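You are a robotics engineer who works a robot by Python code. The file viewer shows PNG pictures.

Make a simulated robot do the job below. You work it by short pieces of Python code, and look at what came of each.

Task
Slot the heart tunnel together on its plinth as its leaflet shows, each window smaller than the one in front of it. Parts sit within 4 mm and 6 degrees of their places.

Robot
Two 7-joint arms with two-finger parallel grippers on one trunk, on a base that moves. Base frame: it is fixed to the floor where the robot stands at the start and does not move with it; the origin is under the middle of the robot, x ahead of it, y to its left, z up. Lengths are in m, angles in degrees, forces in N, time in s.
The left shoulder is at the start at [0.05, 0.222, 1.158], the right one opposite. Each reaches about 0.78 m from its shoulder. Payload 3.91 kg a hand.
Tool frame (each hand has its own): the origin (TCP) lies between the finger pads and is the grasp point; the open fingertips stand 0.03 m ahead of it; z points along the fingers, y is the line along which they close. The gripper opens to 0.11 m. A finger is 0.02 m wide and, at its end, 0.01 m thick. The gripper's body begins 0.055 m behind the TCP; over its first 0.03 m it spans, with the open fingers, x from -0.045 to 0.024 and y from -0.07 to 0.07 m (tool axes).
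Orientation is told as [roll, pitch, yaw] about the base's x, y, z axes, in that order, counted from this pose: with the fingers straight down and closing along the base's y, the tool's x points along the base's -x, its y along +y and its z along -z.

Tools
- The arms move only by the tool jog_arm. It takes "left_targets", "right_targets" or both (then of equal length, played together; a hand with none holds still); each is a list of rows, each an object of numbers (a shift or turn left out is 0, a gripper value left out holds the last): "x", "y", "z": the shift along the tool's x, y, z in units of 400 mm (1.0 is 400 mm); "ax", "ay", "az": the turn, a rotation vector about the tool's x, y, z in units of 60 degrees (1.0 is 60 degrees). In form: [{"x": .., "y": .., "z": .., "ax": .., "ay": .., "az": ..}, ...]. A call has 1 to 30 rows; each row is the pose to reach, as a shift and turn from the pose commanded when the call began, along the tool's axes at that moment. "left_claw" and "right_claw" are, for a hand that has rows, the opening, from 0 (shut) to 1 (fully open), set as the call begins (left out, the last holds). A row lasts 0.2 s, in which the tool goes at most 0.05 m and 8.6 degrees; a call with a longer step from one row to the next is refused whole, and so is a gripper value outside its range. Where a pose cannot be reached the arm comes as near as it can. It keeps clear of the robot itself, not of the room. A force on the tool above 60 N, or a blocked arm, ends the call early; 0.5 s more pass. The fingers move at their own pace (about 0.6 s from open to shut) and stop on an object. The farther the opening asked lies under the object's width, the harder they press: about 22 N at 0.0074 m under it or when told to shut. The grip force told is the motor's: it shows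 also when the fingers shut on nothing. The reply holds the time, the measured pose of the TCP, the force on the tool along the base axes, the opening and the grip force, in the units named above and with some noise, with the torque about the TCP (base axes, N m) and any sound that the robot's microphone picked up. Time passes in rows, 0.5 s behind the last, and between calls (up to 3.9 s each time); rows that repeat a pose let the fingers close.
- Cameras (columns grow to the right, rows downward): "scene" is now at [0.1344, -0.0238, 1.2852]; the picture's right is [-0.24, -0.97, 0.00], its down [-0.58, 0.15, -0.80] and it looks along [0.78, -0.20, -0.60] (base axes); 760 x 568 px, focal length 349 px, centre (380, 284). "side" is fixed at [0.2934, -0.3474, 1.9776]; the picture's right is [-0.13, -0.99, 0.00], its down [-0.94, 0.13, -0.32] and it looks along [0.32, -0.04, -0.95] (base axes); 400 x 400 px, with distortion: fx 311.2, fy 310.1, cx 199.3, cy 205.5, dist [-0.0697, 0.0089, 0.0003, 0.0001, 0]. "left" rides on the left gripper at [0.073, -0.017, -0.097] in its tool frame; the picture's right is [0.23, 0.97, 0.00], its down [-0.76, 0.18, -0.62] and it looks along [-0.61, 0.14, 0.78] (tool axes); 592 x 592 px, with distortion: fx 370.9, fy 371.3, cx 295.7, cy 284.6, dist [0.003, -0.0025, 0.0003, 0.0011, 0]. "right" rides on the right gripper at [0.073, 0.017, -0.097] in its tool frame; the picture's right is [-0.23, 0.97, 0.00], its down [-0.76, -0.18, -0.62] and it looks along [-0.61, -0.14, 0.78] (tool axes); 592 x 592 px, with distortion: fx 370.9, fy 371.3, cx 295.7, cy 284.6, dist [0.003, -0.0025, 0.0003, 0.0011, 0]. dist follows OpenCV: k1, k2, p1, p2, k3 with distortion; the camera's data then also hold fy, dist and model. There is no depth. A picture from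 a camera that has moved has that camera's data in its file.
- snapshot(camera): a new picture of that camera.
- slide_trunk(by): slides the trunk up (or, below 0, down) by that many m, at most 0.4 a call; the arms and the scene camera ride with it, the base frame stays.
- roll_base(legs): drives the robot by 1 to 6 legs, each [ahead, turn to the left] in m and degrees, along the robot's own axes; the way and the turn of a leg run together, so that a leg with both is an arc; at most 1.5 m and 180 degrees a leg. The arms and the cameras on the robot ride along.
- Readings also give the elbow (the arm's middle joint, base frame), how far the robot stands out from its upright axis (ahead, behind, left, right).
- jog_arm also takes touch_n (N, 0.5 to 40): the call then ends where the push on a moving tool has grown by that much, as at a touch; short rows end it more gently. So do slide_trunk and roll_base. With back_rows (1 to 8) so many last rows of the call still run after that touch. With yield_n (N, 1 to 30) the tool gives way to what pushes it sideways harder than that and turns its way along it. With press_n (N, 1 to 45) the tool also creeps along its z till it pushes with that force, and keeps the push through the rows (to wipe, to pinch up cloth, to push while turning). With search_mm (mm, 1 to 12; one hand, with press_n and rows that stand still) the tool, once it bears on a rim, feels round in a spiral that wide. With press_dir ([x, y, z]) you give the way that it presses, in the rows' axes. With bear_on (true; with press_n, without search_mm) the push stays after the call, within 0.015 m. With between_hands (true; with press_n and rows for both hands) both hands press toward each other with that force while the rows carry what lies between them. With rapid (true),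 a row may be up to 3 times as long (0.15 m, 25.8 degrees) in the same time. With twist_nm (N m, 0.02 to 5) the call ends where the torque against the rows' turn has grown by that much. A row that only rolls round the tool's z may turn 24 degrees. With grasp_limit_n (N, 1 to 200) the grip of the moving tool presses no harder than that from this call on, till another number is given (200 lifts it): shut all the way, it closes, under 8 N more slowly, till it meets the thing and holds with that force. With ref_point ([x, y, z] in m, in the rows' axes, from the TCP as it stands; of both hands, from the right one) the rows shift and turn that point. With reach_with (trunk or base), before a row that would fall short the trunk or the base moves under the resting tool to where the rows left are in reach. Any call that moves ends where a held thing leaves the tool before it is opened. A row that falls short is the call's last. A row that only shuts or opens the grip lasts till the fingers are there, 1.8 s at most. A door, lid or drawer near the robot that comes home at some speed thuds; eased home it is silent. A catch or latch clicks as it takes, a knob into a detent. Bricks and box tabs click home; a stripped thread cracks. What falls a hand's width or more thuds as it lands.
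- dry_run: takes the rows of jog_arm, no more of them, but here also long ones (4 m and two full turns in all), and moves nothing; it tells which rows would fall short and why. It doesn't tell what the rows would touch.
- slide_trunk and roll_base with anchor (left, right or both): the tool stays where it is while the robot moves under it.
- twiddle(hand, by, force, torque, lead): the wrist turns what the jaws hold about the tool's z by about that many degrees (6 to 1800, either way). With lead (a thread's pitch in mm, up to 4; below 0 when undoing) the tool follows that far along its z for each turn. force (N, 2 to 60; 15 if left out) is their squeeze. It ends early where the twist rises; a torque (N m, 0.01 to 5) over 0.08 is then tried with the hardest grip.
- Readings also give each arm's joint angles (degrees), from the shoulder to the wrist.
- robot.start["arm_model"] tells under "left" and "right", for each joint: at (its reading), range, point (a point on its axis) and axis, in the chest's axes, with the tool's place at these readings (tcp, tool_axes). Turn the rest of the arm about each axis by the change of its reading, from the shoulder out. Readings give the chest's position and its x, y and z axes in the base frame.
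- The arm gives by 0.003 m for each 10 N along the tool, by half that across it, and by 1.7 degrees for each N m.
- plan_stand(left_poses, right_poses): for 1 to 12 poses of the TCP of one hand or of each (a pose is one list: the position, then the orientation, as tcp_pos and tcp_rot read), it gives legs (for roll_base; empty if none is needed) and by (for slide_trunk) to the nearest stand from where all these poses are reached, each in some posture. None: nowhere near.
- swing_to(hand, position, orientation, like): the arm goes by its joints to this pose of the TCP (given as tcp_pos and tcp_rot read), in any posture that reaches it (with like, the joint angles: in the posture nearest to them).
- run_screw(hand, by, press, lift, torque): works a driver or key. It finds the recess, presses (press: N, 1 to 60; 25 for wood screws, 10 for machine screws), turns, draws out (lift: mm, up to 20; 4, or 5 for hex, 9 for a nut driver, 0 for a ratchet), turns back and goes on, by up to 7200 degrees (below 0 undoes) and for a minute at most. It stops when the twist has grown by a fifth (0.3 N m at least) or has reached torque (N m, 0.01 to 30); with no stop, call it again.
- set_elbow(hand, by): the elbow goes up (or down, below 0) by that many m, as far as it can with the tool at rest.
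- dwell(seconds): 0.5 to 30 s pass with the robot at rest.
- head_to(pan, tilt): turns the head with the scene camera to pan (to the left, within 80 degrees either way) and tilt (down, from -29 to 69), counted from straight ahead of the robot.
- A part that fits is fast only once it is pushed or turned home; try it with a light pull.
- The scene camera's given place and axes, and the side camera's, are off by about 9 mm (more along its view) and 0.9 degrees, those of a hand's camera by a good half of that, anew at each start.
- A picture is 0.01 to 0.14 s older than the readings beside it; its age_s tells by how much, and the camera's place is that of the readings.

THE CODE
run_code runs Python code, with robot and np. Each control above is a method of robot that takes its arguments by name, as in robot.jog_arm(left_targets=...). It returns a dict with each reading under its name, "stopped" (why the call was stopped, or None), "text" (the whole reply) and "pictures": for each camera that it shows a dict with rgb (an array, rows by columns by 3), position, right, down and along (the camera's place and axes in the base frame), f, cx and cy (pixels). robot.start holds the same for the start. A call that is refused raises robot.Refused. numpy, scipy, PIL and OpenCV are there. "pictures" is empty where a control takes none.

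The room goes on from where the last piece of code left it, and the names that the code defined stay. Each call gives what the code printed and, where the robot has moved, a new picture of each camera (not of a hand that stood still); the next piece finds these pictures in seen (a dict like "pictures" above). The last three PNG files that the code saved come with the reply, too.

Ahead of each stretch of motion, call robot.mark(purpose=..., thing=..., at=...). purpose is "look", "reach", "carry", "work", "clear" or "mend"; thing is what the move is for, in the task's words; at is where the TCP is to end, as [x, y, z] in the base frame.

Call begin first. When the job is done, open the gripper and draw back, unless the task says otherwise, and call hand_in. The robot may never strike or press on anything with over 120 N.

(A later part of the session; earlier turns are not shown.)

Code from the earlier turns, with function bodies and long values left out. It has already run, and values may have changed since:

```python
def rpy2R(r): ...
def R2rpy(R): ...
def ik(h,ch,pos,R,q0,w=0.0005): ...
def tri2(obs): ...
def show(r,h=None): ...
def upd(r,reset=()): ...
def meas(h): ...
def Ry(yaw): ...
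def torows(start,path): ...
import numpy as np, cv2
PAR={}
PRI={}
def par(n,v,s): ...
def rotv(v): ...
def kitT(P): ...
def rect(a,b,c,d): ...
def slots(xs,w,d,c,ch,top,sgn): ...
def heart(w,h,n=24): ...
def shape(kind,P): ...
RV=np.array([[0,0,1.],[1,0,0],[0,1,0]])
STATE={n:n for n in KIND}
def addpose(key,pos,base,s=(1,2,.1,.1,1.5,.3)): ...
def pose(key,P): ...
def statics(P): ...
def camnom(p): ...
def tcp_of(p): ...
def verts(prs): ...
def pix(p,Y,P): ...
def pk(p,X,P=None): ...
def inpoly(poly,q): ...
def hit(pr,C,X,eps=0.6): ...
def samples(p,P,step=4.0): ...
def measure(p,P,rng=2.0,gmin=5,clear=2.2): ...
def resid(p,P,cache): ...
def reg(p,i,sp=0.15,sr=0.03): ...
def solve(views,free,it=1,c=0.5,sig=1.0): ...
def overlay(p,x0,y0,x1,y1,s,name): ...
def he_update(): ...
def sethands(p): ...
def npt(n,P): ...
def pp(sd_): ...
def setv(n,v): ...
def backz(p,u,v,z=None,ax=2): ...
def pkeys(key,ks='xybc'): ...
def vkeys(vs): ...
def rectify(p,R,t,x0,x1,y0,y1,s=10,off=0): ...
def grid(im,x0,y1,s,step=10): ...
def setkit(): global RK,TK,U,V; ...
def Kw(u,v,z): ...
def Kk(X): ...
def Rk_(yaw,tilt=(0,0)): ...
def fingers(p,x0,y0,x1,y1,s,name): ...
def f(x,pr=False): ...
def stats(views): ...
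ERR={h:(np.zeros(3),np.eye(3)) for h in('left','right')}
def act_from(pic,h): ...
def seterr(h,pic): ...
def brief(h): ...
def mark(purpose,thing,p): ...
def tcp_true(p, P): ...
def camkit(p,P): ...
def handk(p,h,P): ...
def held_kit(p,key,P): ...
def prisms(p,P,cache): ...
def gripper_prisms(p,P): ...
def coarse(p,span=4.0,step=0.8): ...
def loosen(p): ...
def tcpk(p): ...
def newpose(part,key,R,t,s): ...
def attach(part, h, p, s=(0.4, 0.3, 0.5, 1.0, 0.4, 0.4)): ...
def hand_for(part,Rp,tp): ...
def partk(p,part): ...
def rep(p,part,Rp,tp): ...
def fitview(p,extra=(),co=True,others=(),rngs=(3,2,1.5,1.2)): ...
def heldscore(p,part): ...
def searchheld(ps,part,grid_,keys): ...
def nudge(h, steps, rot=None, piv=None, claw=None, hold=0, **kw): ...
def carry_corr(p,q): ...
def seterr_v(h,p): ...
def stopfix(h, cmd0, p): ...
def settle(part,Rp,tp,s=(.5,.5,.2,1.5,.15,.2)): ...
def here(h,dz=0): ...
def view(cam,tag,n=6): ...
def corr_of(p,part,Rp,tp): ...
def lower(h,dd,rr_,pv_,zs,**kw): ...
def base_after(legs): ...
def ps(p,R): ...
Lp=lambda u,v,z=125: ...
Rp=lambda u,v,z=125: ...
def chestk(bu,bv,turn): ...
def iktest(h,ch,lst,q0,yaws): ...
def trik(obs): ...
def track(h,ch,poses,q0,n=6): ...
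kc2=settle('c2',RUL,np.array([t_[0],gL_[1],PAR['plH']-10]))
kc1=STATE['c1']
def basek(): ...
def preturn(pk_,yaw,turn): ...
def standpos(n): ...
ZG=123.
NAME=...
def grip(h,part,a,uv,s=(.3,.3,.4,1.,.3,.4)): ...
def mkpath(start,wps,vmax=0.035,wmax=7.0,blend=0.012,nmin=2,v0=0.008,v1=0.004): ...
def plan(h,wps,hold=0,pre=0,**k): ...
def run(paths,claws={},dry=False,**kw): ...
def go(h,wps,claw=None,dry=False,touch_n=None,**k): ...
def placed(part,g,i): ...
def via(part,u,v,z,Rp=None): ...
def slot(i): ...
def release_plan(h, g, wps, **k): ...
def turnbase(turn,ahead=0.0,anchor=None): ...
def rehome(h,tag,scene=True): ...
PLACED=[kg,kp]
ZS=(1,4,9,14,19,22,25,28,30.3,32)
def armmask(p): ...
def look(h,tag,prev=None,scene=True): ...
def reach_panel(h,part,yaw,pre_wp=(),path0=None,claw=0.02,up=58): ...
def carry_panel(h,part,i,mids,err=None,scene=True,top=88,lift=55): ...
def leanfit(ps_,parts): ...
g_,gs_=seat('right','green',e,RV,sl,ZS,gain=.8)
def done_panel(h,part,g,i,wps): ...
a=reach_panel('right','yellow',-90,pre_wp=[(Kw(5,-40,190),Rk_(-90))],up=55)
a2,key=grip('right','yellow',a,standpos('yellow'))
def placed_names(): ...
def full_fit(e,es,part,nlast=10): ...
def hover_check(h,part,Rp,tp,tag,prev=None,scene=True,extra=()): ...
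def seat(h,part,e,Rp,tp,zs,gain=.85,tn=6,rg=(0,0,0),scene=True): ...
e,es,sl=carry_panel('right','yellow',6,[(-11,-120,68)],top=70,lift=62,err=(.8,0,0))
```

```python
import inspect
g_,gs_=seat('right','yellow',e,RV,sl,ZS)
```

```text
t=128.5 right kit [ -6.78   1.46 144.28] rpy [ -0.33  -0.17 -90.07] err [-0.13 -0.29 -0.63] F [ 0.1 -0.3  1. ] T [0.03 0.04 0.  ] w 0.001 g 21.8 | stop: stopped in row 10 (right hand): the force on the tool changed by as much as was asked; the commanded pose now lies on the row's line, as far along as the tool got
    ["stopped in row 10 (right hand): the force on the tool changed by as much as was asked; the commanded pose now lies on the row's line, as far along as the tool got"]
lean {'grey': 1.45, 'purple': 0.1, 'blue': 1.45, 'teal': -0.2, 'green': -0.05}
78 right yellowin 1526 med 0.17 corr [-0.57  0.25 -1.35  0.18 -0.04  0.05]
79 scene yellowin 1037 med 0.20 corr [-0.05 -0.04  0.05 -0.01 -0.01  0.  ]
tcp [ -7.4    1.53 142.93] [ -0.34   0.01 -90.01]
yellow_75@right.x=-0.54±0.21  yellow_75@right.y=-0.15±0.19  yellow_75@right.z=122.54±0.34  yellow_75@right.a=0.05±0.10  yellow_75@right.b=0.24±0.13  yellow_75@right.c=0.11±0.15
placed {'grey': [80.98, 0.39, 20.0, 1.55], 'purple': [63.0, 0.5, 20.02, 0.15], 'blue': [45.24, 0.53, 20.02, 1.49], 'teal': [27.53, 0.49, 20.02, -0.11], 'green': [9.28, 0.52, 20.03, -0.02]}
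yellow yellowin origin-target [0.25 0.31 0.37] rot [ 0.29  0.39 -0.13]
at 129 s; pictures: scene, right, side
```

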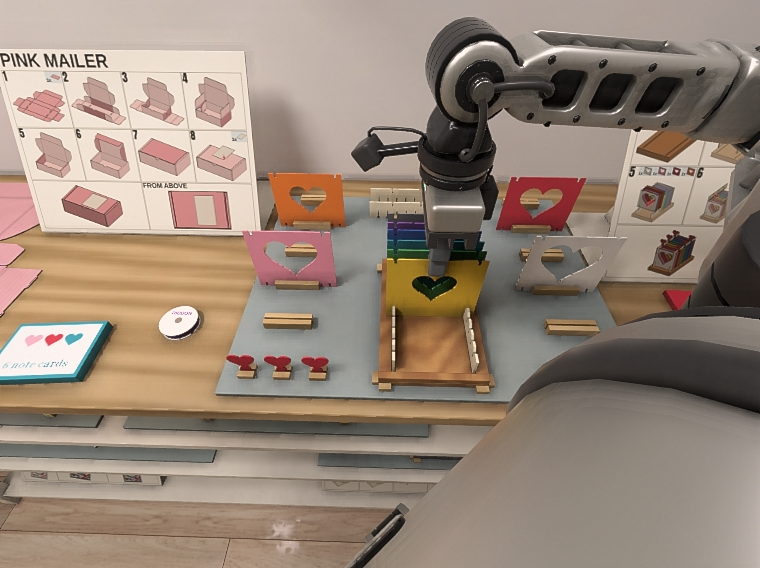

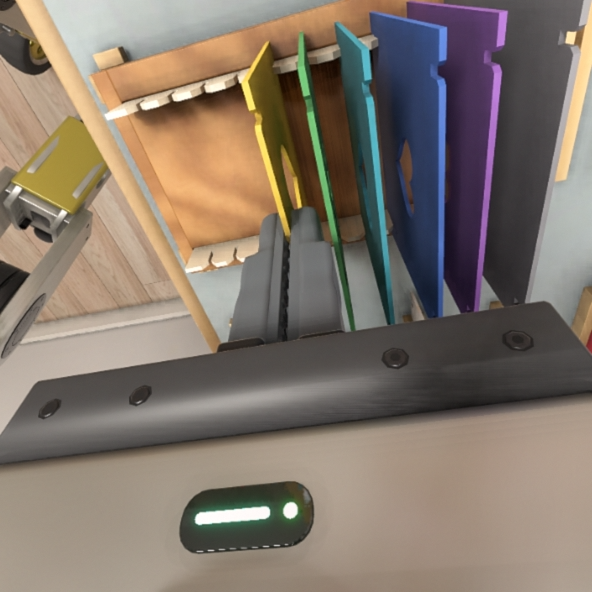

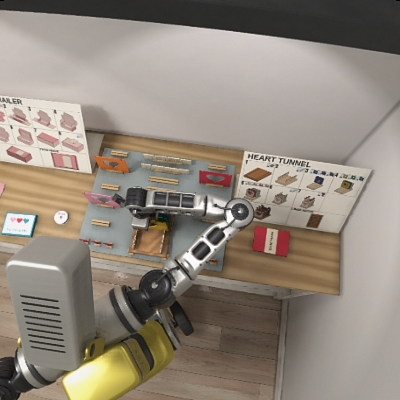

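```python
import inspect
done_panel('right','yellow',g_,6,[32])
a=reach_panel('right','orange',-90,pre_wp=[(Kw(15,25,190),Rk_(-90))],up=55)
print(standpos('orange'))
```

```text
t=130.4 right kit [ -7.63   2.9  175.11] rpy [ -0.35  -0.58 -90.04] err [0.19 1.37 0.48] F [ 0.5 -0.7 -0.3] T [0.   0.03 0.02] w 0.0079 g 0.1 | stop: None
t=133.7 right kit [214.53 205.27 120.46] rpy [  0.05  -0.56 -89.52] err [ 0.89  0.04 -2.24] F [-0.2 -0.6 -0.5] T [-0.03  0.02 -0.01] w 0.0201 g 0.0 | stop: None
80 right orangepre 674 med 0.22 corr [-0.1  -0.07  1.41 -0.04  0.03 -0.05]
tcp [214.45 205.17 121.88] [  0.03  -0.61 -89.57] sd [0.25 0.22 0.17 0.1  0.11 0.04]
orange.x=213.16±0.19  orange.y=204.66±0.23  orange.b=1.92±0.14  orange.c=0.03±0.09
ERR [ 0.81 -0.06 -0.82] [-0.33  0.05  0.21]
elbow [ 46. -30. 297.] [85.2, 29.0, -79.0, 48.4, -99.2, 94.1, -31.5]
[213.5119 204.6572   0.    ]
at 134 s; pictures: scene, right, side
```

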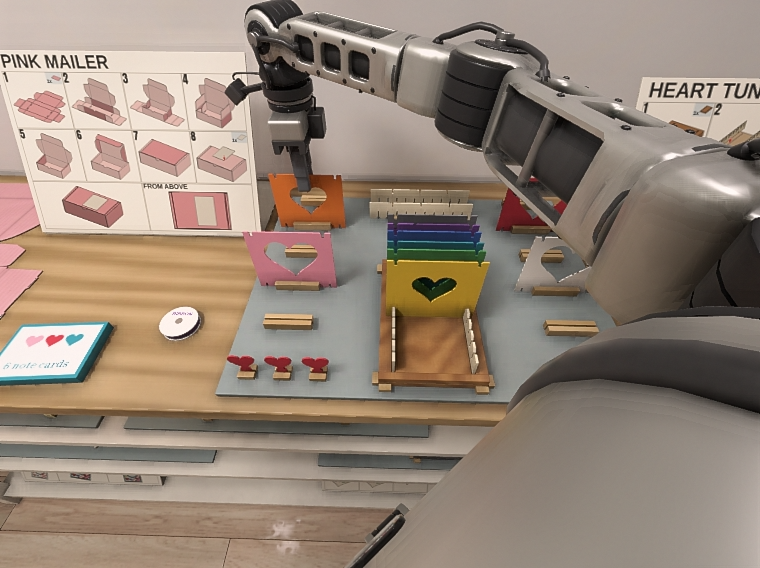

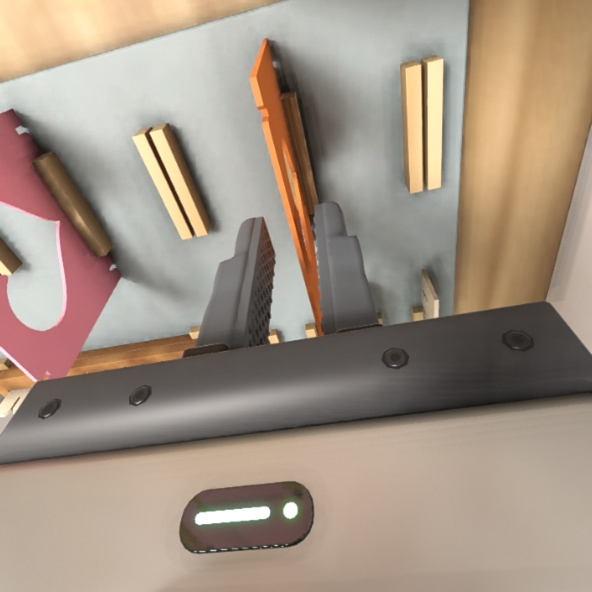

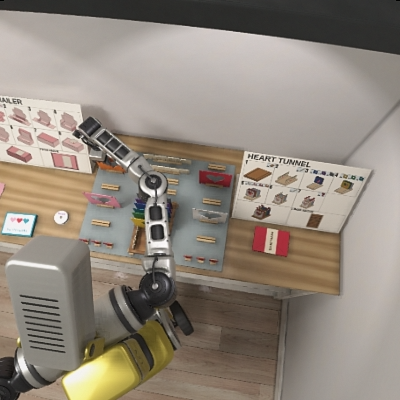

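```python
a2,key=grip('right','orange',a,standpos('orange'))
e,es,sl=carry_panel('right','orange',7,[(190,135,152),(slot(7)[0]-8,0,158)],err=None,top=88,lift=55)
```

```text
centre by [-0.94 -0.51  0.  ]
t=134.4 right kit [213.69 205.09 122.25] rpy [ -0.1   -0.67 -89.5 ] err [ 0.98  0.37 -0.45] F [-0.4 -0.2 -1.4] T [ 0.03  0.06 -0.03] w 0.0011 g 21.9 | stop: None
81 right orangegrip 523 med 0.32 corr [ 0.67  0.24 -0.29 -0.09  0.11 -0.11]
tcp [214.26 205.52 121.95] [ -0.18  -0.79 -89.6 ] sd [0.25 0.23 0.17 0.11 0.11 0.04]
81 right orangegrip 607 med 0.24 corr [ 0.66  0.24 -0.29 -0.09  0.11 -0.11]
tcp [214.25 205.52 121.96] [ -0.18  -0.79 -89.6 ] sd [0.25 0.23 0.17 0.11 0.11 0.04]
orange_81@right.x=0.85±0.21  orange_81@right.y=-0.18±0.22  orange_81@right.z=121.97±0.39  orange_81@right.a=0.09±0.11  orange_81@right.b=-0.20±0.12  orange_81@right.c=0.07±0.15
ERR [ 1.55  0.8  -0.74] [-0.52  0.25  0.18]
22 every row is in reach
t=139.3 right kit [-27.84   2.5  173.2 ] rpy [  0.25  -0.41 -89.96] err [-0.82  1.94  1.01] F [0.2 0.4 0.2] T [-0.01 -0.03 -0.01] w 0.0011 g 21.7 | stop: None
lean {'grey': 1.6, 'purple': 0.1, 'blue': 1.45, 'teal': -0.05, 'green': 1.45, 'yellow': -0.05}
82 right orangehov 1507 med 0.16 corr [ 0.23 -1.37  0.02  0.03 -0.06  0.01]
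83 scene orangehov 1051 med 0.19 corr [-0.17 -0.04  0.05 -0.01 -0.03 -0.  ]
tcp [-27.23   1.25 173.22] [  0.3   -0.36 -89.95]
orange_81@right.x=0.83±0.18  orange_81@right.y=-0.19±0.10  orange_81@right.z=121.91±0.30  orange_81@right.a=0.05±0.06  orange_81@right.b=-0.23±0.12  orange_81@right.c=0.06±0.12
placed {'grey': [80.96, 0.38, 20.01, 1.57], 'purple': [62.88, 0.43, 20.02, 0.24], 'blue': [45.2, 0.46, 20.01, 1.54], 'teal': [27.65, 0.54, 20.03, -0.14], 'green': [9.31, 0.5, 20.02, 1.53], 'yellow': [-8.51, 0.48, 20.03, -0.05]}
ERR [-0.2   0.69  1.02] [-0.28  0.04  0.15]
slot [-26.5923   0.3575  20.027 ]
orange orangehov origin-target [-0.19  0.97 31.28] rot [ 0.2  -0.24 -0.02]
at 139 s; pictures: scene, right, side
```

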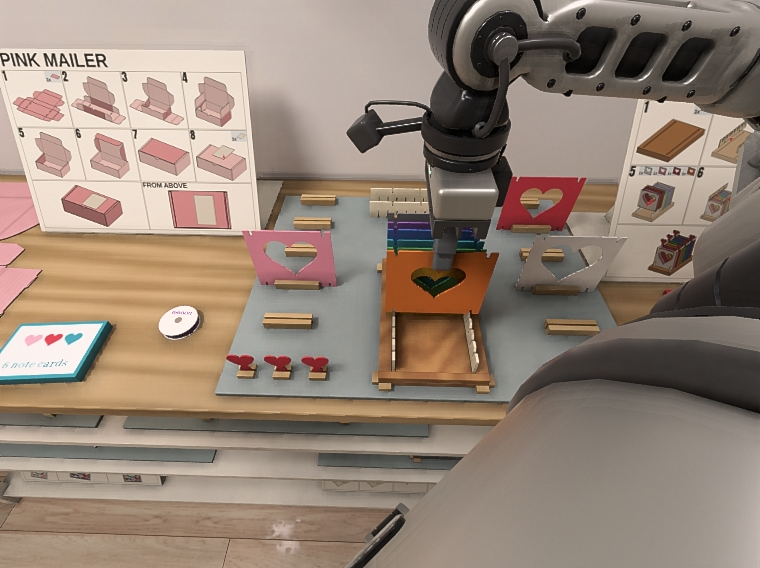

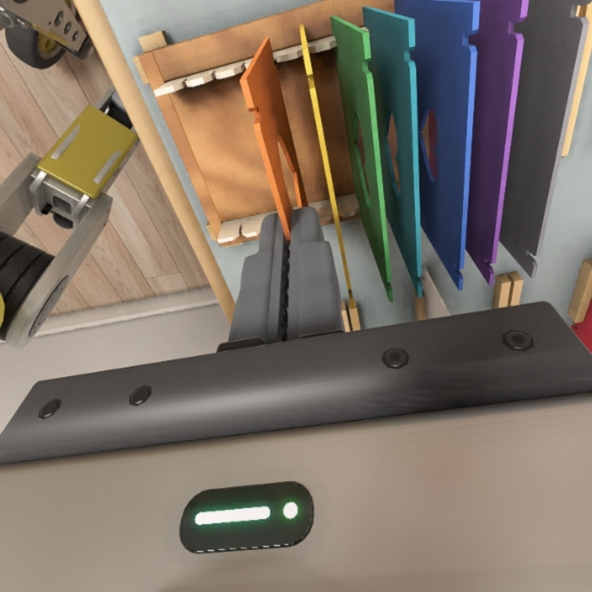

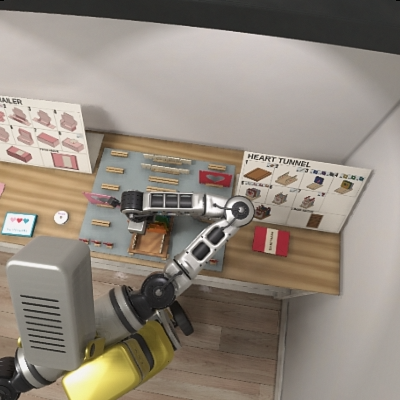

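```python
def zs_for(e,part,sl):
    hgt=partk(e,part)[1][2]-sl[2];d=hgt-30.0
    return [1,4,9,14,19]+[z+d for z in (22.5,25.5,28,30.3,32)]
g_,gs_=seat('right','orange',e,RV,sl,zs_for(e,'orange',sl))
```

```text
t=142.1 right kit [-26.73  -0.2  142.17] rpy [  0.35  -0.41 -90.03] err [-0.2   0.69  1.02] F [-0.5 -0.   1.3] T [-0.04 -0.    0.01] w 0.0011 g 22.6 | stop: stopped in row 10 (right hand): the force on the tool changed by as much as was asked; the commanded pose now lies on the row's line, as far along as the tool got
    ["stopped in row 10 (right hand): the force on the tool changed by as much as was asked; the commanded pose now lies on the row's line, as far along as the tool got"]
lean {'grey': 0.1, 'purple': 0.25, 'blue': 0.1, 'teal': -0.05, 'green': -0.05, 'yellow': -0.05}
84 right orangein 1452 med 0.13 corr [-0.55  0.45  0.43  0.03 -0.08  0.05]
85 scene orangein 998 med 0.19 corr [-0.16  0.06  0.03 -0.02 -0.03 -0.  ]
tcp [-27.38   0.08 142.6 ] [  0.41  -0.36 -89.98]
orange_81@right.x=0.84±0.19  orange_81@right.y=-0.15±0.16  orange_81@right.z=122.01±0.32  orange_81@right.a=0.04±0.08  orange_81@right.b=-0.21±0.12  orange_81@right.c=0.04±0.14
placed {'grey': [80.95, -0.32, 20.02, 0.34], 'purple': [62.86, 0.3, 20.03, 0.35], 'blue': [45.21, 0.31, 20.02, 0.03], 'teal': [27.66, 0.48, 20.04, -0.23], 'green': [9.36, 0.41, 20.02, -0.24], 'yellow': [-8.46, 0.39, 20.04, -0.27]}
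orange orangein origin-target [-0.06 -0.21  0.56] rot [ 0.23 -0.37 -0.01]
at 142 s; pictures: scene, right, side
```

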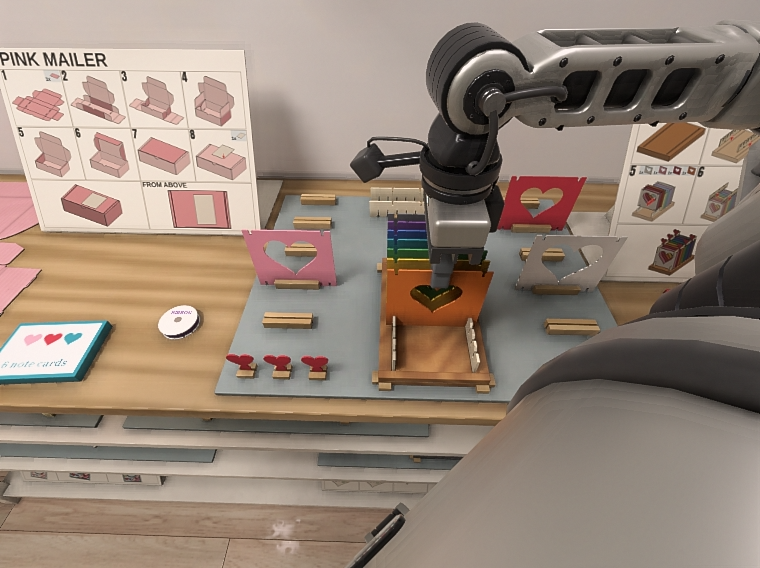

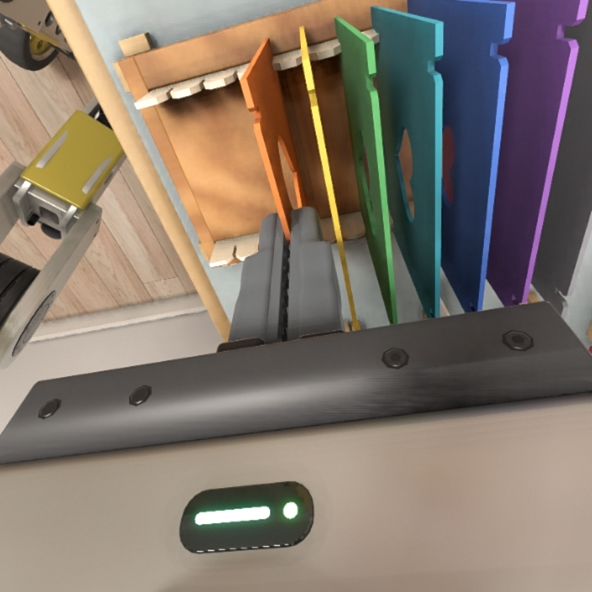

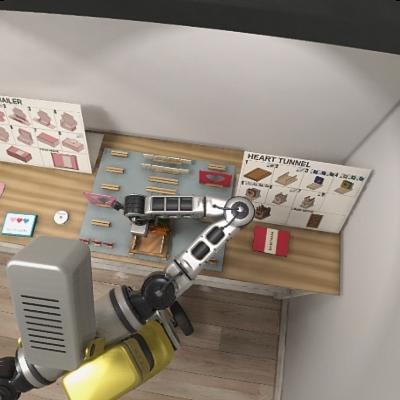

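```python
done_panel('right','orange',g_,7,[50])
mark('reach',NAME['red'],Kw(*(standpos('red')+[0,0,ZG])))
turnbase(-20)
r=robot.head_to(pan=-20,tilt=48);upd(r)
p,q=rehome('right','turn20')
```

```text
t=144.1 right kit [-28.14  -0.01 190.74] rpy [  0.31  -0.06 -90.04] err [-1.28  0.25 -1.56] F [ 0.8 -0.1 -0.6] T [0.04 0.01 0.01] w 0.0078 g 0.0 | stop: None
t=145.7 left kit [-169.62  406.86  232.88] rpy [  0.3    0.1  146.04] err [0. 0. 1.] F [1.  0.5 0.1] T [-0.03  0.    0.  ] w 0.0079 g 0.0 | stop: None
t=145.7 right kit [ -58.84 -131.55  191.28] rpy [   0.1     0.2  -109.86] err [0. 0. 1.] F [0.1 0.1 0. ] T [-0.    0.01 -0.02] w 0.0078 g 0.1 | stop: None
base (array([-423.6244,   32.7414]), np.float64(20.64034859495801)) [123.0, 63.6, -106.1, 117.3, -70.8, 95.4, -1.7] [110.0, 80.1, -93.3, 138.1, -75.7, 98.2, 9.2]
86 right turn20 598 med 0.25 corr [ 0.17  0.39 -0.66 -0.03 -0.12  0.05]
87 scene turn20 1525 med 0.18 corr [-0.12  0.05 -0.06 -0.02 -0.04  0.  ]
tcp [ -60.57 -131.53  190.84] [   0.4     0.01 -109.71] sd [0.18 0.21 0.13 0.07 0.06 0.03]
at 147 s; pictures: scene, right, left, side
```

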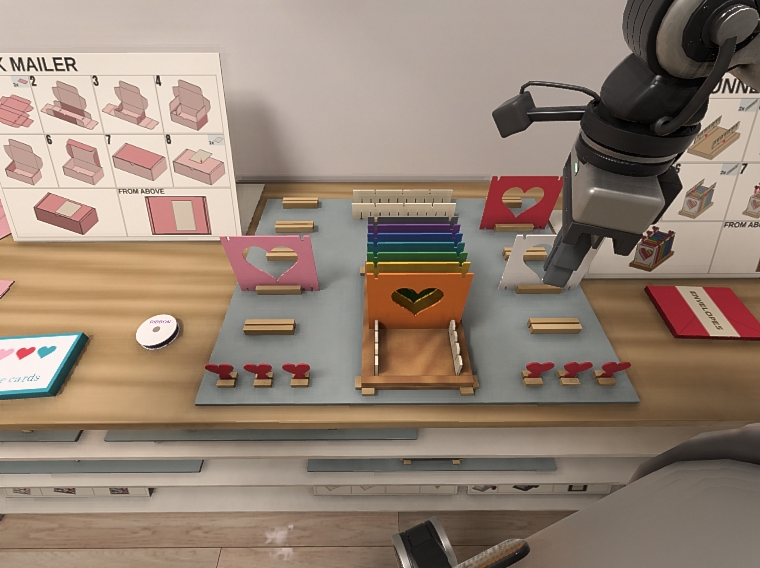

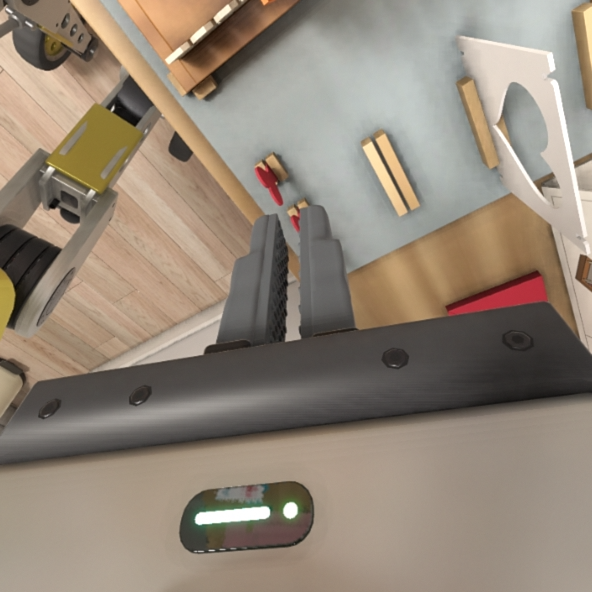

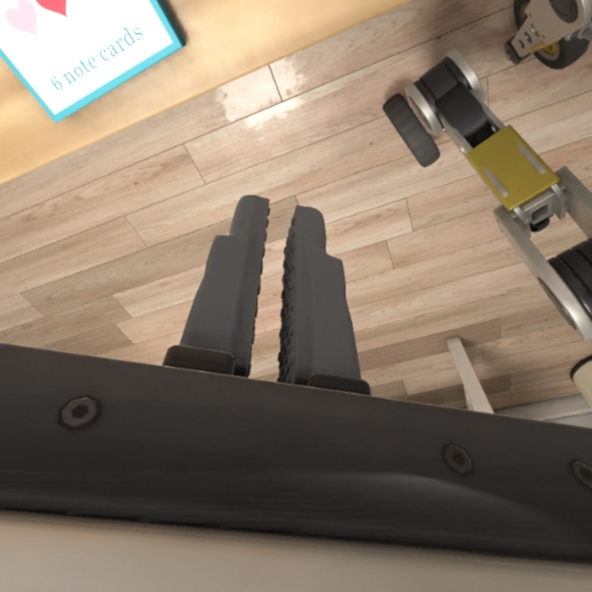

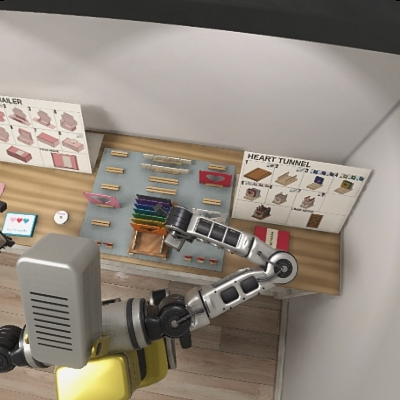

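```python
a=reach_panel('right','red',-90,pre_wp=[],up=60)
print(standpos('red'))
```

```text
t=149.9 right kit [ 212.62 -205.36  122.98] rpy [  0.14  -0.13 -89.94] err [-0.89 -0.31 -0.02] F [-0.   0.8  0. ] T [0.02 0.01 0.01] w 0.0198 g 0.1 | stop: None
88 right redpre 572 med 0.23 corr [ 0.68  0.43  0.71  0.01 -0.05  0.  ]
tcp [ 213.15 -204.75  123.68] [  0.18  -0.11 -89.93] sd [0.25 0.24 0.17 0.1  0.11 0.05]
red.x=213.10±0.22  red.y=-204.90±0.25  red.b=1.87±0.14  red.c=0.03±0.10
ERR [-0.37  0.3   0.68] [-0.11 -0.18  0.07]
elbow [ -46. -322.  324.] [96.2, 58.0, -99.1, 66.6, -85.5, 87.7, -61.4]
[ 213.5119 -204.9029    0.    ]
at 150 s; pictures: scene, right, side
```

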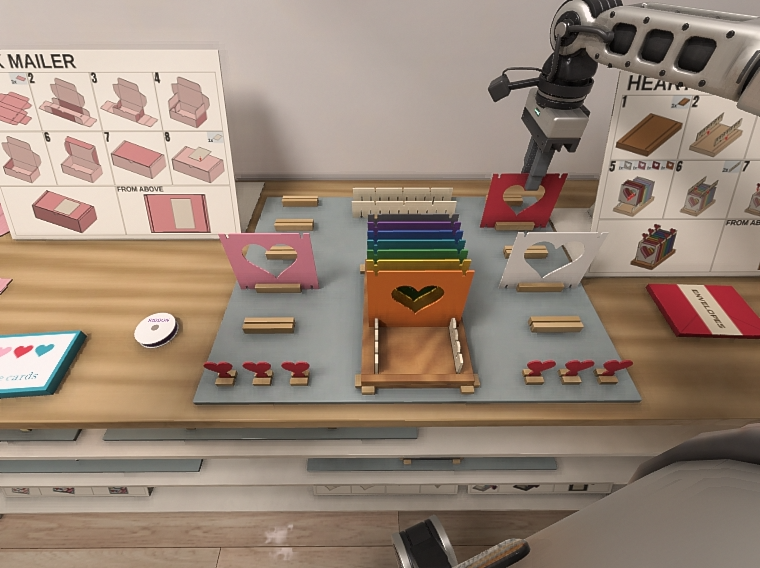

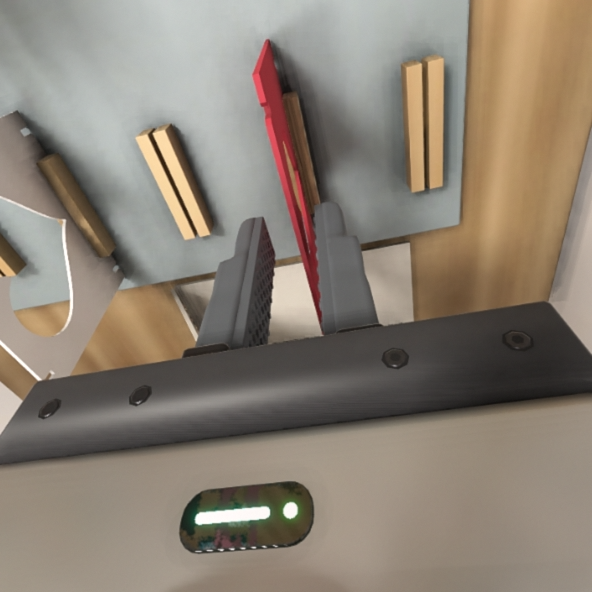

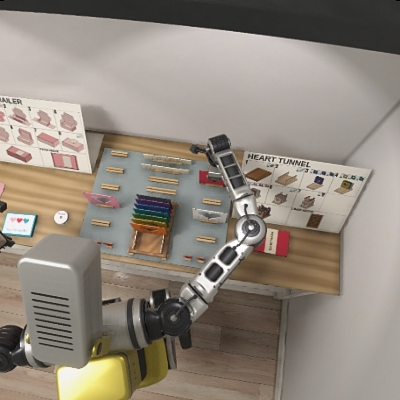

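```python
a2,key=grip('right','red',a,standpos('red'))
e,es,sl=carry_panel('right','red',8,[(190,-140,152),(slot(8)[0]-8,0,158)],err=None,top=88,lift=55)
```

```text
centre by [ 0.37 -0.15  0.  ]
t=150.9 right kit [ 212.59 -205.44  122.98] rpy [  0.12  -0.12 -89.95] err [-1.29 -0.24 -0.02] F [-0.6  0.5 -0.4] T [-0.03  0.01  0.  ] w 0.001 g 22.3 | stop: None
89 right redgrip 468 med 0.33 corr [ 0.7   0.48  0.67 -0.02 -0.01  0.02]
tcp [ 213.12 -204.79  123.65] [  0.13  -0.14 -89.94] sd [0.24 0.25 0.17 0.11 0.11 0.05]
89 right redgrip 553 med 0.24 corr [ 0.86  0.49  0.58 -0.05  0.05  0.  ]
tcp [ 213.27 -204.72  123.55] [  0.08  -0.18 -89.95] sd [0.25 0.25 0.18 0.11 0.11 0.05]
red_89@right.x=0.12±0.21  red_89@right.y=-0.13±0.20  red_89@right.z=123.66±0.39  red_89@right.a=0.02±0.10  red_89@right.b=-0.09±0.12  red_89@right.c=0.01±0.15
ERR [-0.6   0.48  0.55] [-0.18 -0.08  0.05]
22 every row is in reach
t=155.6 right kit [-44.98   1.79 173.5 ] rpy [ -0.3    0.28 -89.94] err [-0.48  1.89  0.01] F [ 0.7  0.6 -0.4] T [ 0.03 -0.01 -0.01] w 0.001 g 21.5 | stop: None
lean {'grey': 0.25, 'purple': 0.4, 'blue': -0.05, 'teal': -0.2, 'green': -0.2, 'yellow': -0.2, 'orange': -0.05}
90 right redhov 1579 med 0.15 corr [-0.46 -2.1   0.1   0.09 -0.19  0.01]
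91 scene redhov 1205 med 0.18 corr [-0.15  0.03 -0.03 -0.02 -0.03 -0.01]
tcp [-44.82  -0.35 173.6 ] [ -0.14   0.42 -89.93]
red_89@right.x=0.16±0.18  red_89@right.y=-0.24±0.11  red_89@right.z=123.44±0.33  red_89@right.a=0.07±0.06  red_89@right.b=-0.13±0.12  red_89@right.c=0.03±0.12
placed {'grey': [80.95, 0.08, 20.01, 0.2], 'purple': [62.87, 0.21, 20.02, 0.26], 'blue': [45.16, 0.28, 20.04, -0.01], 'teal': [27.69, 0.32, 20.04, -0.24], 'green': [9.36, 0.41, 20.04, -0.2], 'yellow': [-8.34, 0.36, 20.04, -0.26], 'orange': [-26.91, -0.15, 20.03, -0.01]}
ERR [-0.31 -0.25  0.1 ] [0.29 0.08 0.11]
slot [-44.7643   0.008   20.027 ]
red redhov origin-target [-0.59  0.71 30.13] rot [0.44 0.21 0.05]
at 156 s; pictures: scene, right, side
```

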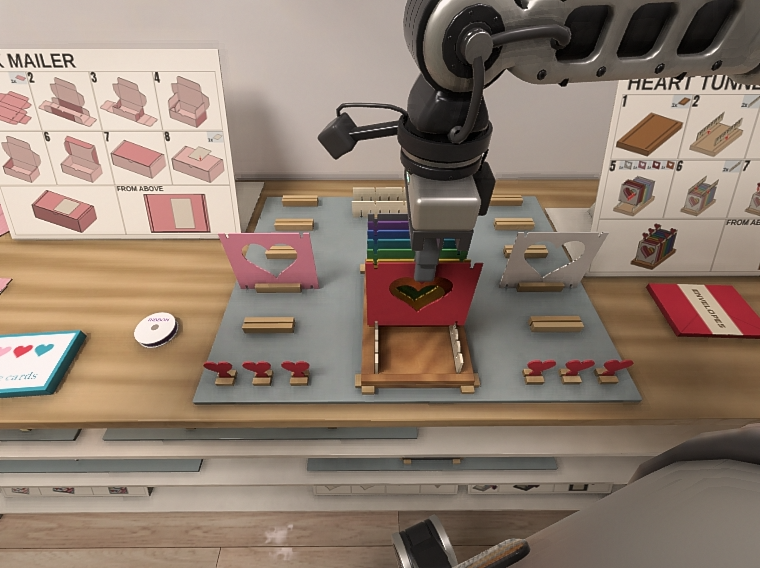

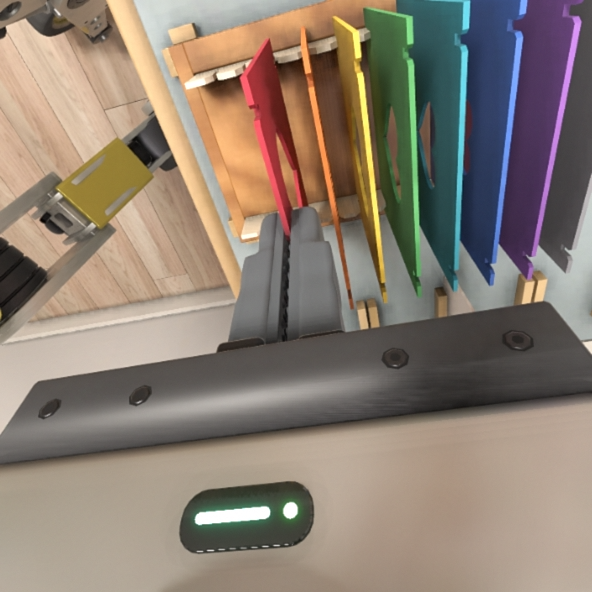

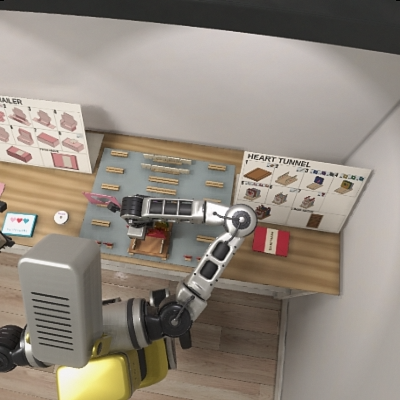

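```python
g_,gs_=seat('right','red',e,RV,sl,zs_for(e,'red',sl))
```

```text
t=158.1 right kit [-44.24  -0.34 142.38] rpy [ -0.31   0.14 -90.04] err [-0.24  0.36  1.02] F [-0.   0.5  2.7] T [-0.12 -0.01 -0.01] w 0.001 g 22.5 | stop: None
lean {'purple': 0.25, 'blue': -0.05, 'teal': -0.35, 'green': -0.2, 'yellow': -0.35, 'orange': -0.05}
92 right redin 1363 med 0.14 corr [ 0.11 -0.54  1.16  0.07 -0.28  0.08]
93 scene redin 1136 med 0.17 corr [-0.22  0.06 -0.09 -0.02 -0.04  0.  ]
tcp [-43.97  -0.82 143.54] [ -0.06   0.28 -89.96]
red_89@right.x=0.23±0.19  red_89@right.y=-0.31±0.14  red_89@right.z=123.54±0.32  red_89@right.a=0.13±0.08  red_89@right.b=-0.06±0.12  red_89@right.c=0.02±0.14
placed {'purple': [62.86, -0.16, 20.01, 0.32], 'blue': [45.13, 0.22, 20.03, 0.12], 'teal': [27.63, 0.27, 20.04, -0.19], 'green': [9.47, 0.37, 20.04, -0.12], 'yellow': [-8.43, 0.26, 20.03, -0.28], 'orange': [-26.86, 0.06, 20.04, -0.03]}
red redin origin-target [ 0.35  0.02 -0.02] rot [0.37 0.19 0.02]
at 158 s; pictures: scene, right, side
```

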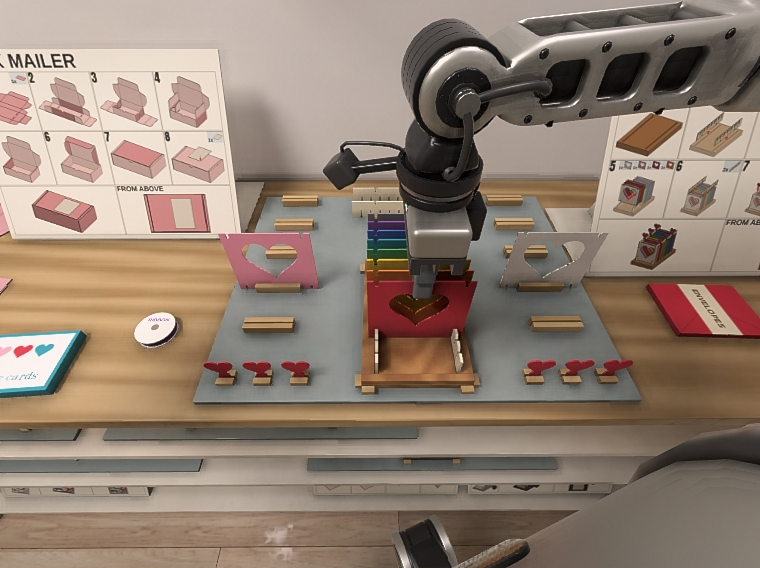

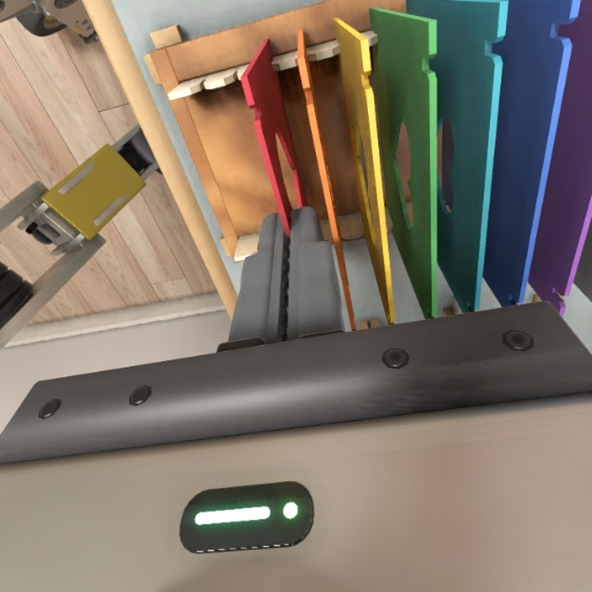

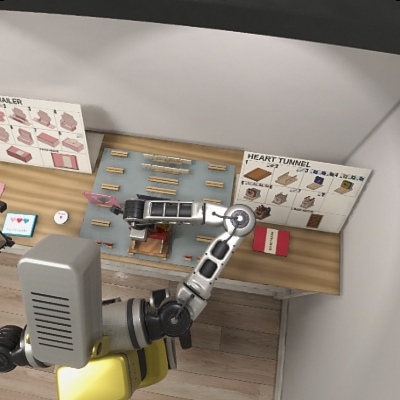

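```python
done_panel('right','red',g_,8,[32])
a=reach_panel('right','pink',-90,pre_wp=[(Kw(-30,25,186),Rk_(-90))],up=55)
print(standpos('pink'))
```

```text
t=159.6 right kit [-44.63   0.77 176.44] rpy [ -0.29   0.17 -89.95] err [-0.63  1.47  1.4 ] F [-0.4  0.2  0.2] T [ 0.02 -0.03  0.02] w 0.0081 g 0.2 | stop: None
t=162.4 right kit [ 62.54 205.08 123.23] rpy [  0.18  -0.34 -89.99] err [0.89 0.11 0.53] F [0.2 0.2 0.1] T [ 0.01  0.01 -0.02] w 0.02 g 0.0 | stop: None
94 right pinkpre 834 med 0.26 corr [ 0.07  0.11  0.43  0.01 -0.04  0.04]
tcp [ 62.58 205.21 123.66] [  0.22  -0.32 -89.94] sd [0.15 0.18 0.09 0.08 0.05 0.03]
pink.x=60.98±0.18  pink.y=204.61±0.20  pink.b=2.00±0.10  pink.c=0.03±0.08
ERR [0.92 0.23 0.96] [-0.03 -0.14  0.17]
elbow [-12. -73. 334.] [95.5, 7.1, -98.0, 66.4, -82.3, 85.8, -11.0]
[ 61.3429 204.6139   0.    ]
at 162 s; pictures: scene, right, side
```

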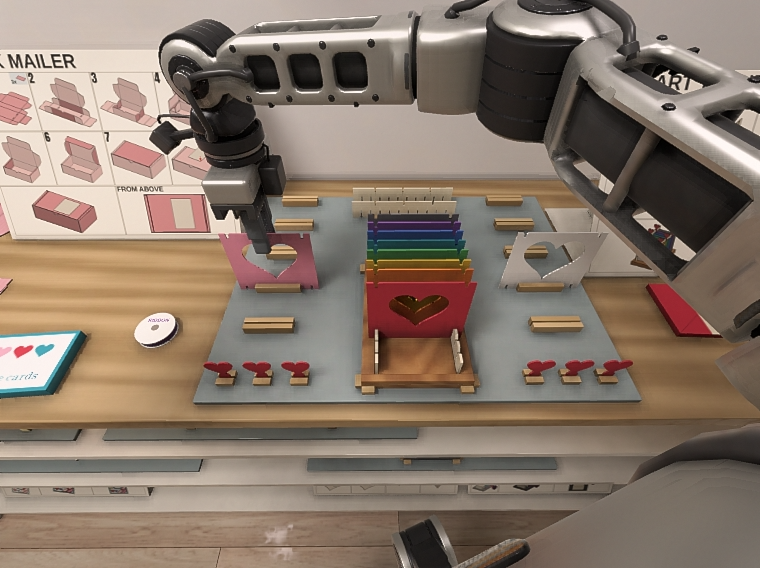

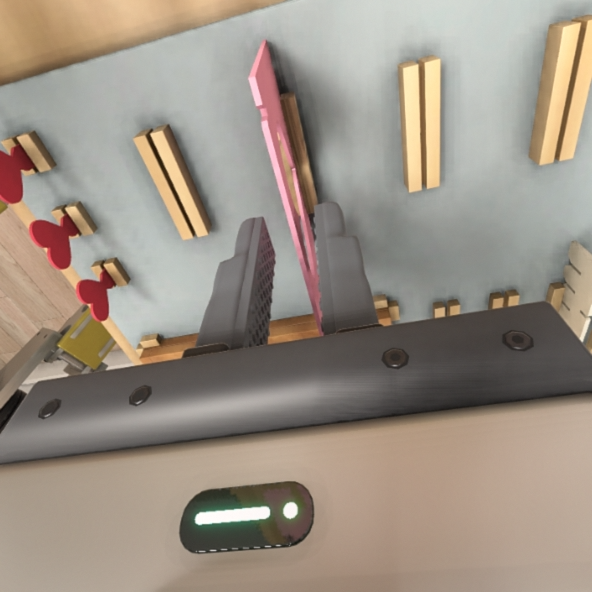

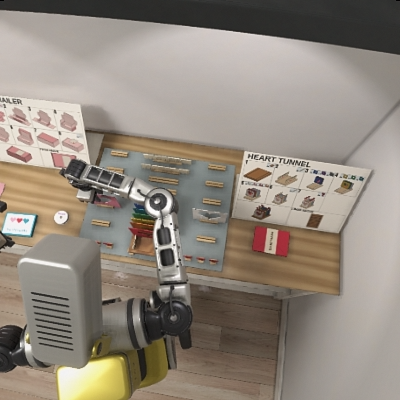

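```python
a2,key=grip('right','pink',a,standpos('pink'))
e,es,sl=carry_panel('right','pink',9,[(-70,155,70),(-68,25,72)],err=[-0.3,0,0.2],top=70,lift=62)
```

```text
centre by [-1.23 -0.59  0.  ]
t=163.1 right kit [ 60.68 204.66 123.67] rpy [  0.12  -0.28 -89.84] err [0.26 0.28 0.97] F [-0.3  0.3  0.4] T [ 0.01 -0.04 -0.03] w 0.001 g 22.1 | stop: None
95 right pinkgrip 708 med 0.40 corr [ 0.38 -0.23 -0.3  -0.13 -0.07 -0.14]
tcp [ 61.11 204.55 123.37] [  0.22  -0.38 -89.98] sd [0.15 0.17 0.08 0.08 0.05 0.03]
95 right pinkgrip 777 med 0.29 corr [ 0.43 -0.23 -0.33 -0.14 -0.05 -0.15]
tcp [ 61.17 204.57 123.34] [  0.21  -0.4  -89.99] sd [0.15 0.17 0.08 0.08 0.05 0.03]
pink_95@right.x=1.00±0.20  pink_95@right.y=-0.21±0.20  pink_95@right.z=123.35±0.39  pink_95@right.a=0.08±0.10  pink_95@right.b=-0.10±0.12  pink_95@right.c=-0.03±0.14
ERR [0.74 0.18 0.64] [-0.1  -0.13  0.12]
17 every row is in reach
t=167.0 right kit [-62.56   0.86 173.15] rpy [ -0.18  -0.27 -90.4 ] err [-0.23  1.21 -0.  ] F [-0.4 -0.4 -0.3] T [-0.01  0.01 -0.03] w 0.001 g 21.9 | stop: None
lean {'purple': 0.25, 'blue': 0.1, 'teal': -0.2, 'green': -0.2, 'yellow': -0.2, 'orange': 1.45, 'red': -0.05}
96 right pinkhov 1506 med 0.16 corr [-0.53 -1.11  0.32  0.03 -0.19  0.01]
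97 scene pinkhov 1105 med 0.18 corr [-0.17  0.02 -0.05 -0.01 -0.06 -0.01]
tcp [-62.75  -0.35 173.48] [ -0.01  -0.18 -90.39]
pink_95@right.x=0.98±0.18  pink_95@right.y=-0.18±0.10  pink_95@right.z=123.15±0.35  pink_95@right.a=0.06±0.06  pink_95@right.b=-0.13±0.12  pink_95@right.c=0.01±0.12
placed {'purple': [62.85, -0.06, 20.01, 0.15], 'blue': [45.13, 0.22, 20.02, -0.04], 'teal': [27.71, 0.29, 20.04, -0.39], 'green': [9.68, 0.34, 20.04, -0.4], 'yellow': [-8.51, 0.37, 20.05, -0.29], 'orange': [-26.78, 0.14, 20.03, 1.34], 'red': [-44.62, -0.11, 20.03, -0.16]}
ERR [-0.42 -0.    0.32] [ 0.   -0.04 -0.24]
slot [-62.6963   0.0596  20.027 ]
pink pinkhov origin-target [-0.24  0.19 30.29] rot [ 0.08  0.07 -0.4 ]
at 167 s; pictures: scene, right, side
```

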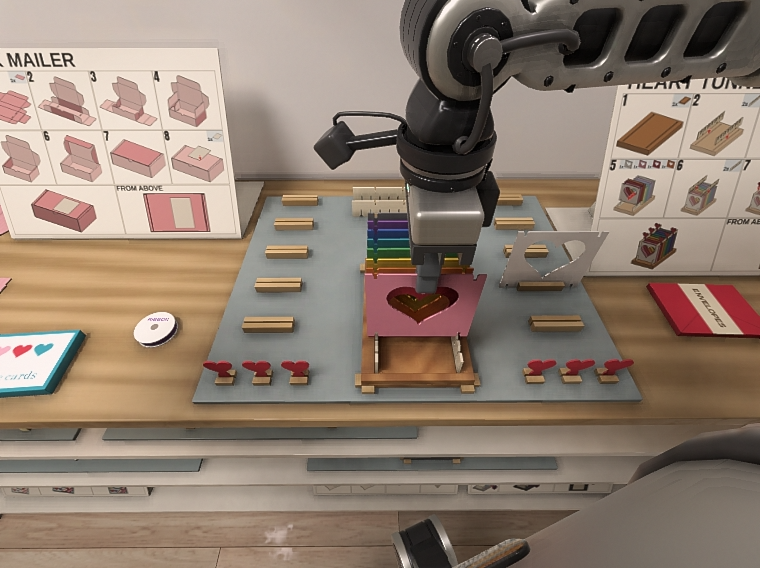

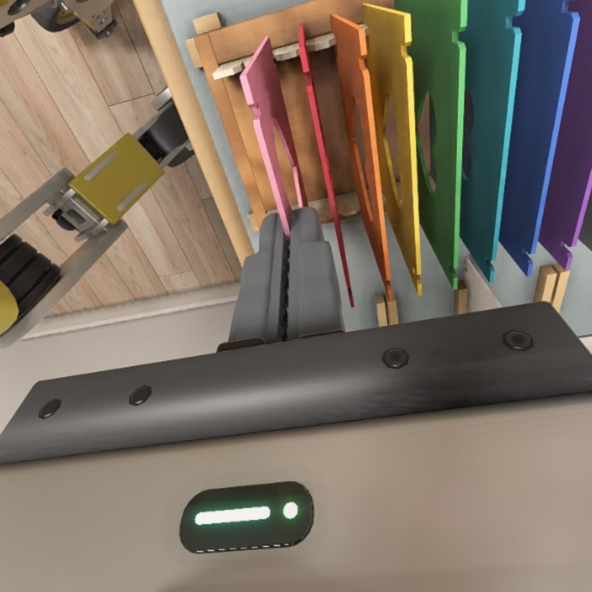

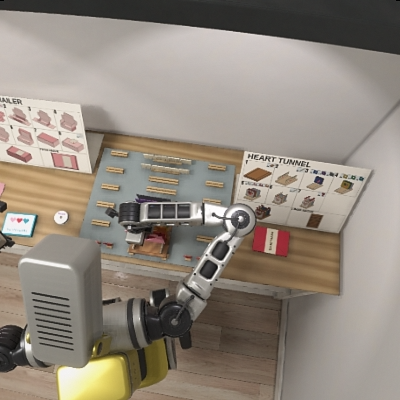

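```python
g_,gs_=seat('right','pink',e,RV,sl,zs_for(e,'pink',sl),rg=(0,0,.7))
```

```text
t=169.2 right kit [-63.    -0.17 143.54] rpy [ -0.14  -0.34 -89.92] err [-0.88  0.34  2.67] F [ 0.2 -0.3  3.9] T [-0.18  0.02  0.01] w 0.001 g 22.3 | stop: None
lean {'blue': 0.1, 'teal': -0.35, 'green': -0.35, 'yellow': -0.2, 'orange': 1.3, 'red': -0.05}
98 right pinkin 1335 med 0.15 corr [ 0.26 -0.73 -0.2   0.06 -0.26  0.04]
99 scene pinkin 1049 med 0.19 corr [-0.17  0.08 -0.08 -0.02 -0.04  0.  ]
tcp [-62.54  -0.8  143.34] [  0.09  -0.22 -89.89]
pink_95@right.x=0.97±0.18  pink_95@right.y=-0.16±0.17  pink_95@right.z=123.13±0.34  pink_95@right.a=0.07±0.09  pink_95@right.b=-0.13±0.12  pink_95@right.c=-0.01±0.14
placed {'blue': [45.13, -0.15, 20.01, 0.06], 'teal': [27.68, 0.22, 20.05, -0.35], 'green': [9.61, 0.25, 20.05, -0.37], 'yellow': [-8.54, 0.32, 20.03, -0.29], 'orange': [-26.84, 0.13, 20.02, 1.3], 'red': [-44.66, -0.11, 20.03, -0.18]}
pink pinkin origin-target [ 0.19 -0.36  0.18] rot [ 0.04 -0.02  0.13]
at 169 s; pictures: scene, right, side
```

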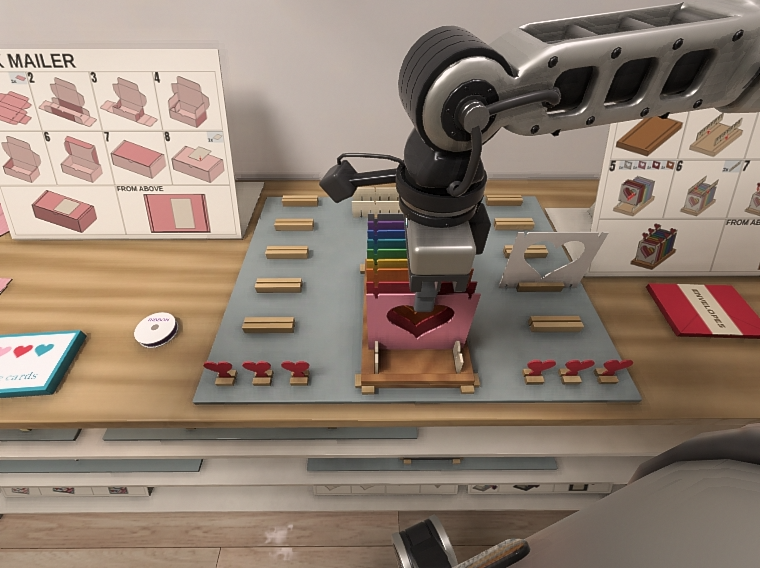

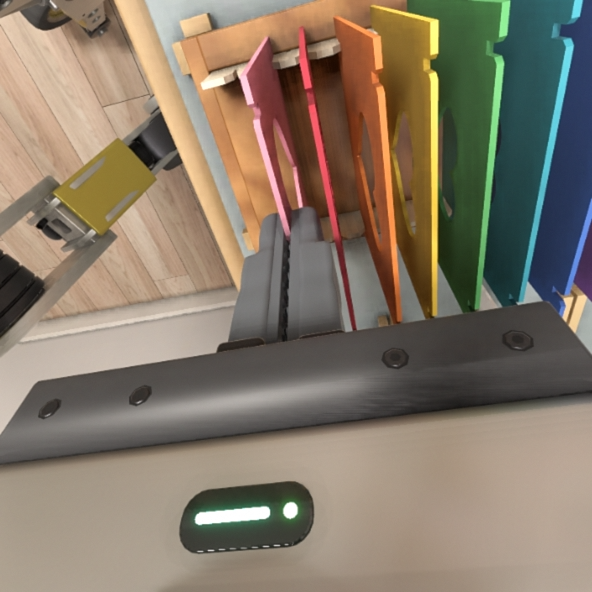

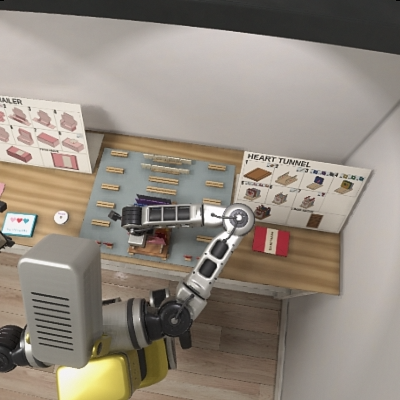

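```python
done_panel('right','pink',g_,9,[32])
a=reach_panel('right','white',-90,pre_wp=[(Kw(-48,-25,186),Rk_(-90))],up=55)
print(standpos('white'))
```

```text
t=170.9 right kit [-62.75  -0.92 176.83] rpy [ -0.2   -0.32 -90.  ] err [-0.63 -0.41  1.99] F [-0.5  0.2 -0.5] T [ 0.02 -0.03 -0.02] w 0.0082 g 0.1 | stop: None
t=173.8 right kit [  61.36 -206.1   123.63] rpy [ -0.15   0.14 -89.77] err [-0.4  -1.05  0.93] F [-0.5 -0.2  0.1] T [-0.04 -0.    0.01] w 0.0201 g 0.0 | stop: None
100 right whitepre 781 med 0.22 corr [ 1.03  0.79 -0.15 -0.06 -0.04 -0.07]
tcp [  62.12 -205.05  123.48] [ -0.09   0.09 -89.84] sd [0.16 0.2  0.08 0.08 0.06 0.03]
white.x=61.01±0.21  white.y=-204.93±0.22  white.b=1.96±0.11  white.c=0.03±0.08
ERR [0.36 0.   0.78] [ 0.1   0.05 -0.07]
elbow [-142. -415.  314.] [96.9, 82.3, -96.5, 111.6, -88.7, 90.0, -40.5]
[  61.3429 -204.9252    0.    ]
at 174 s; pictures: scene, right, side
```

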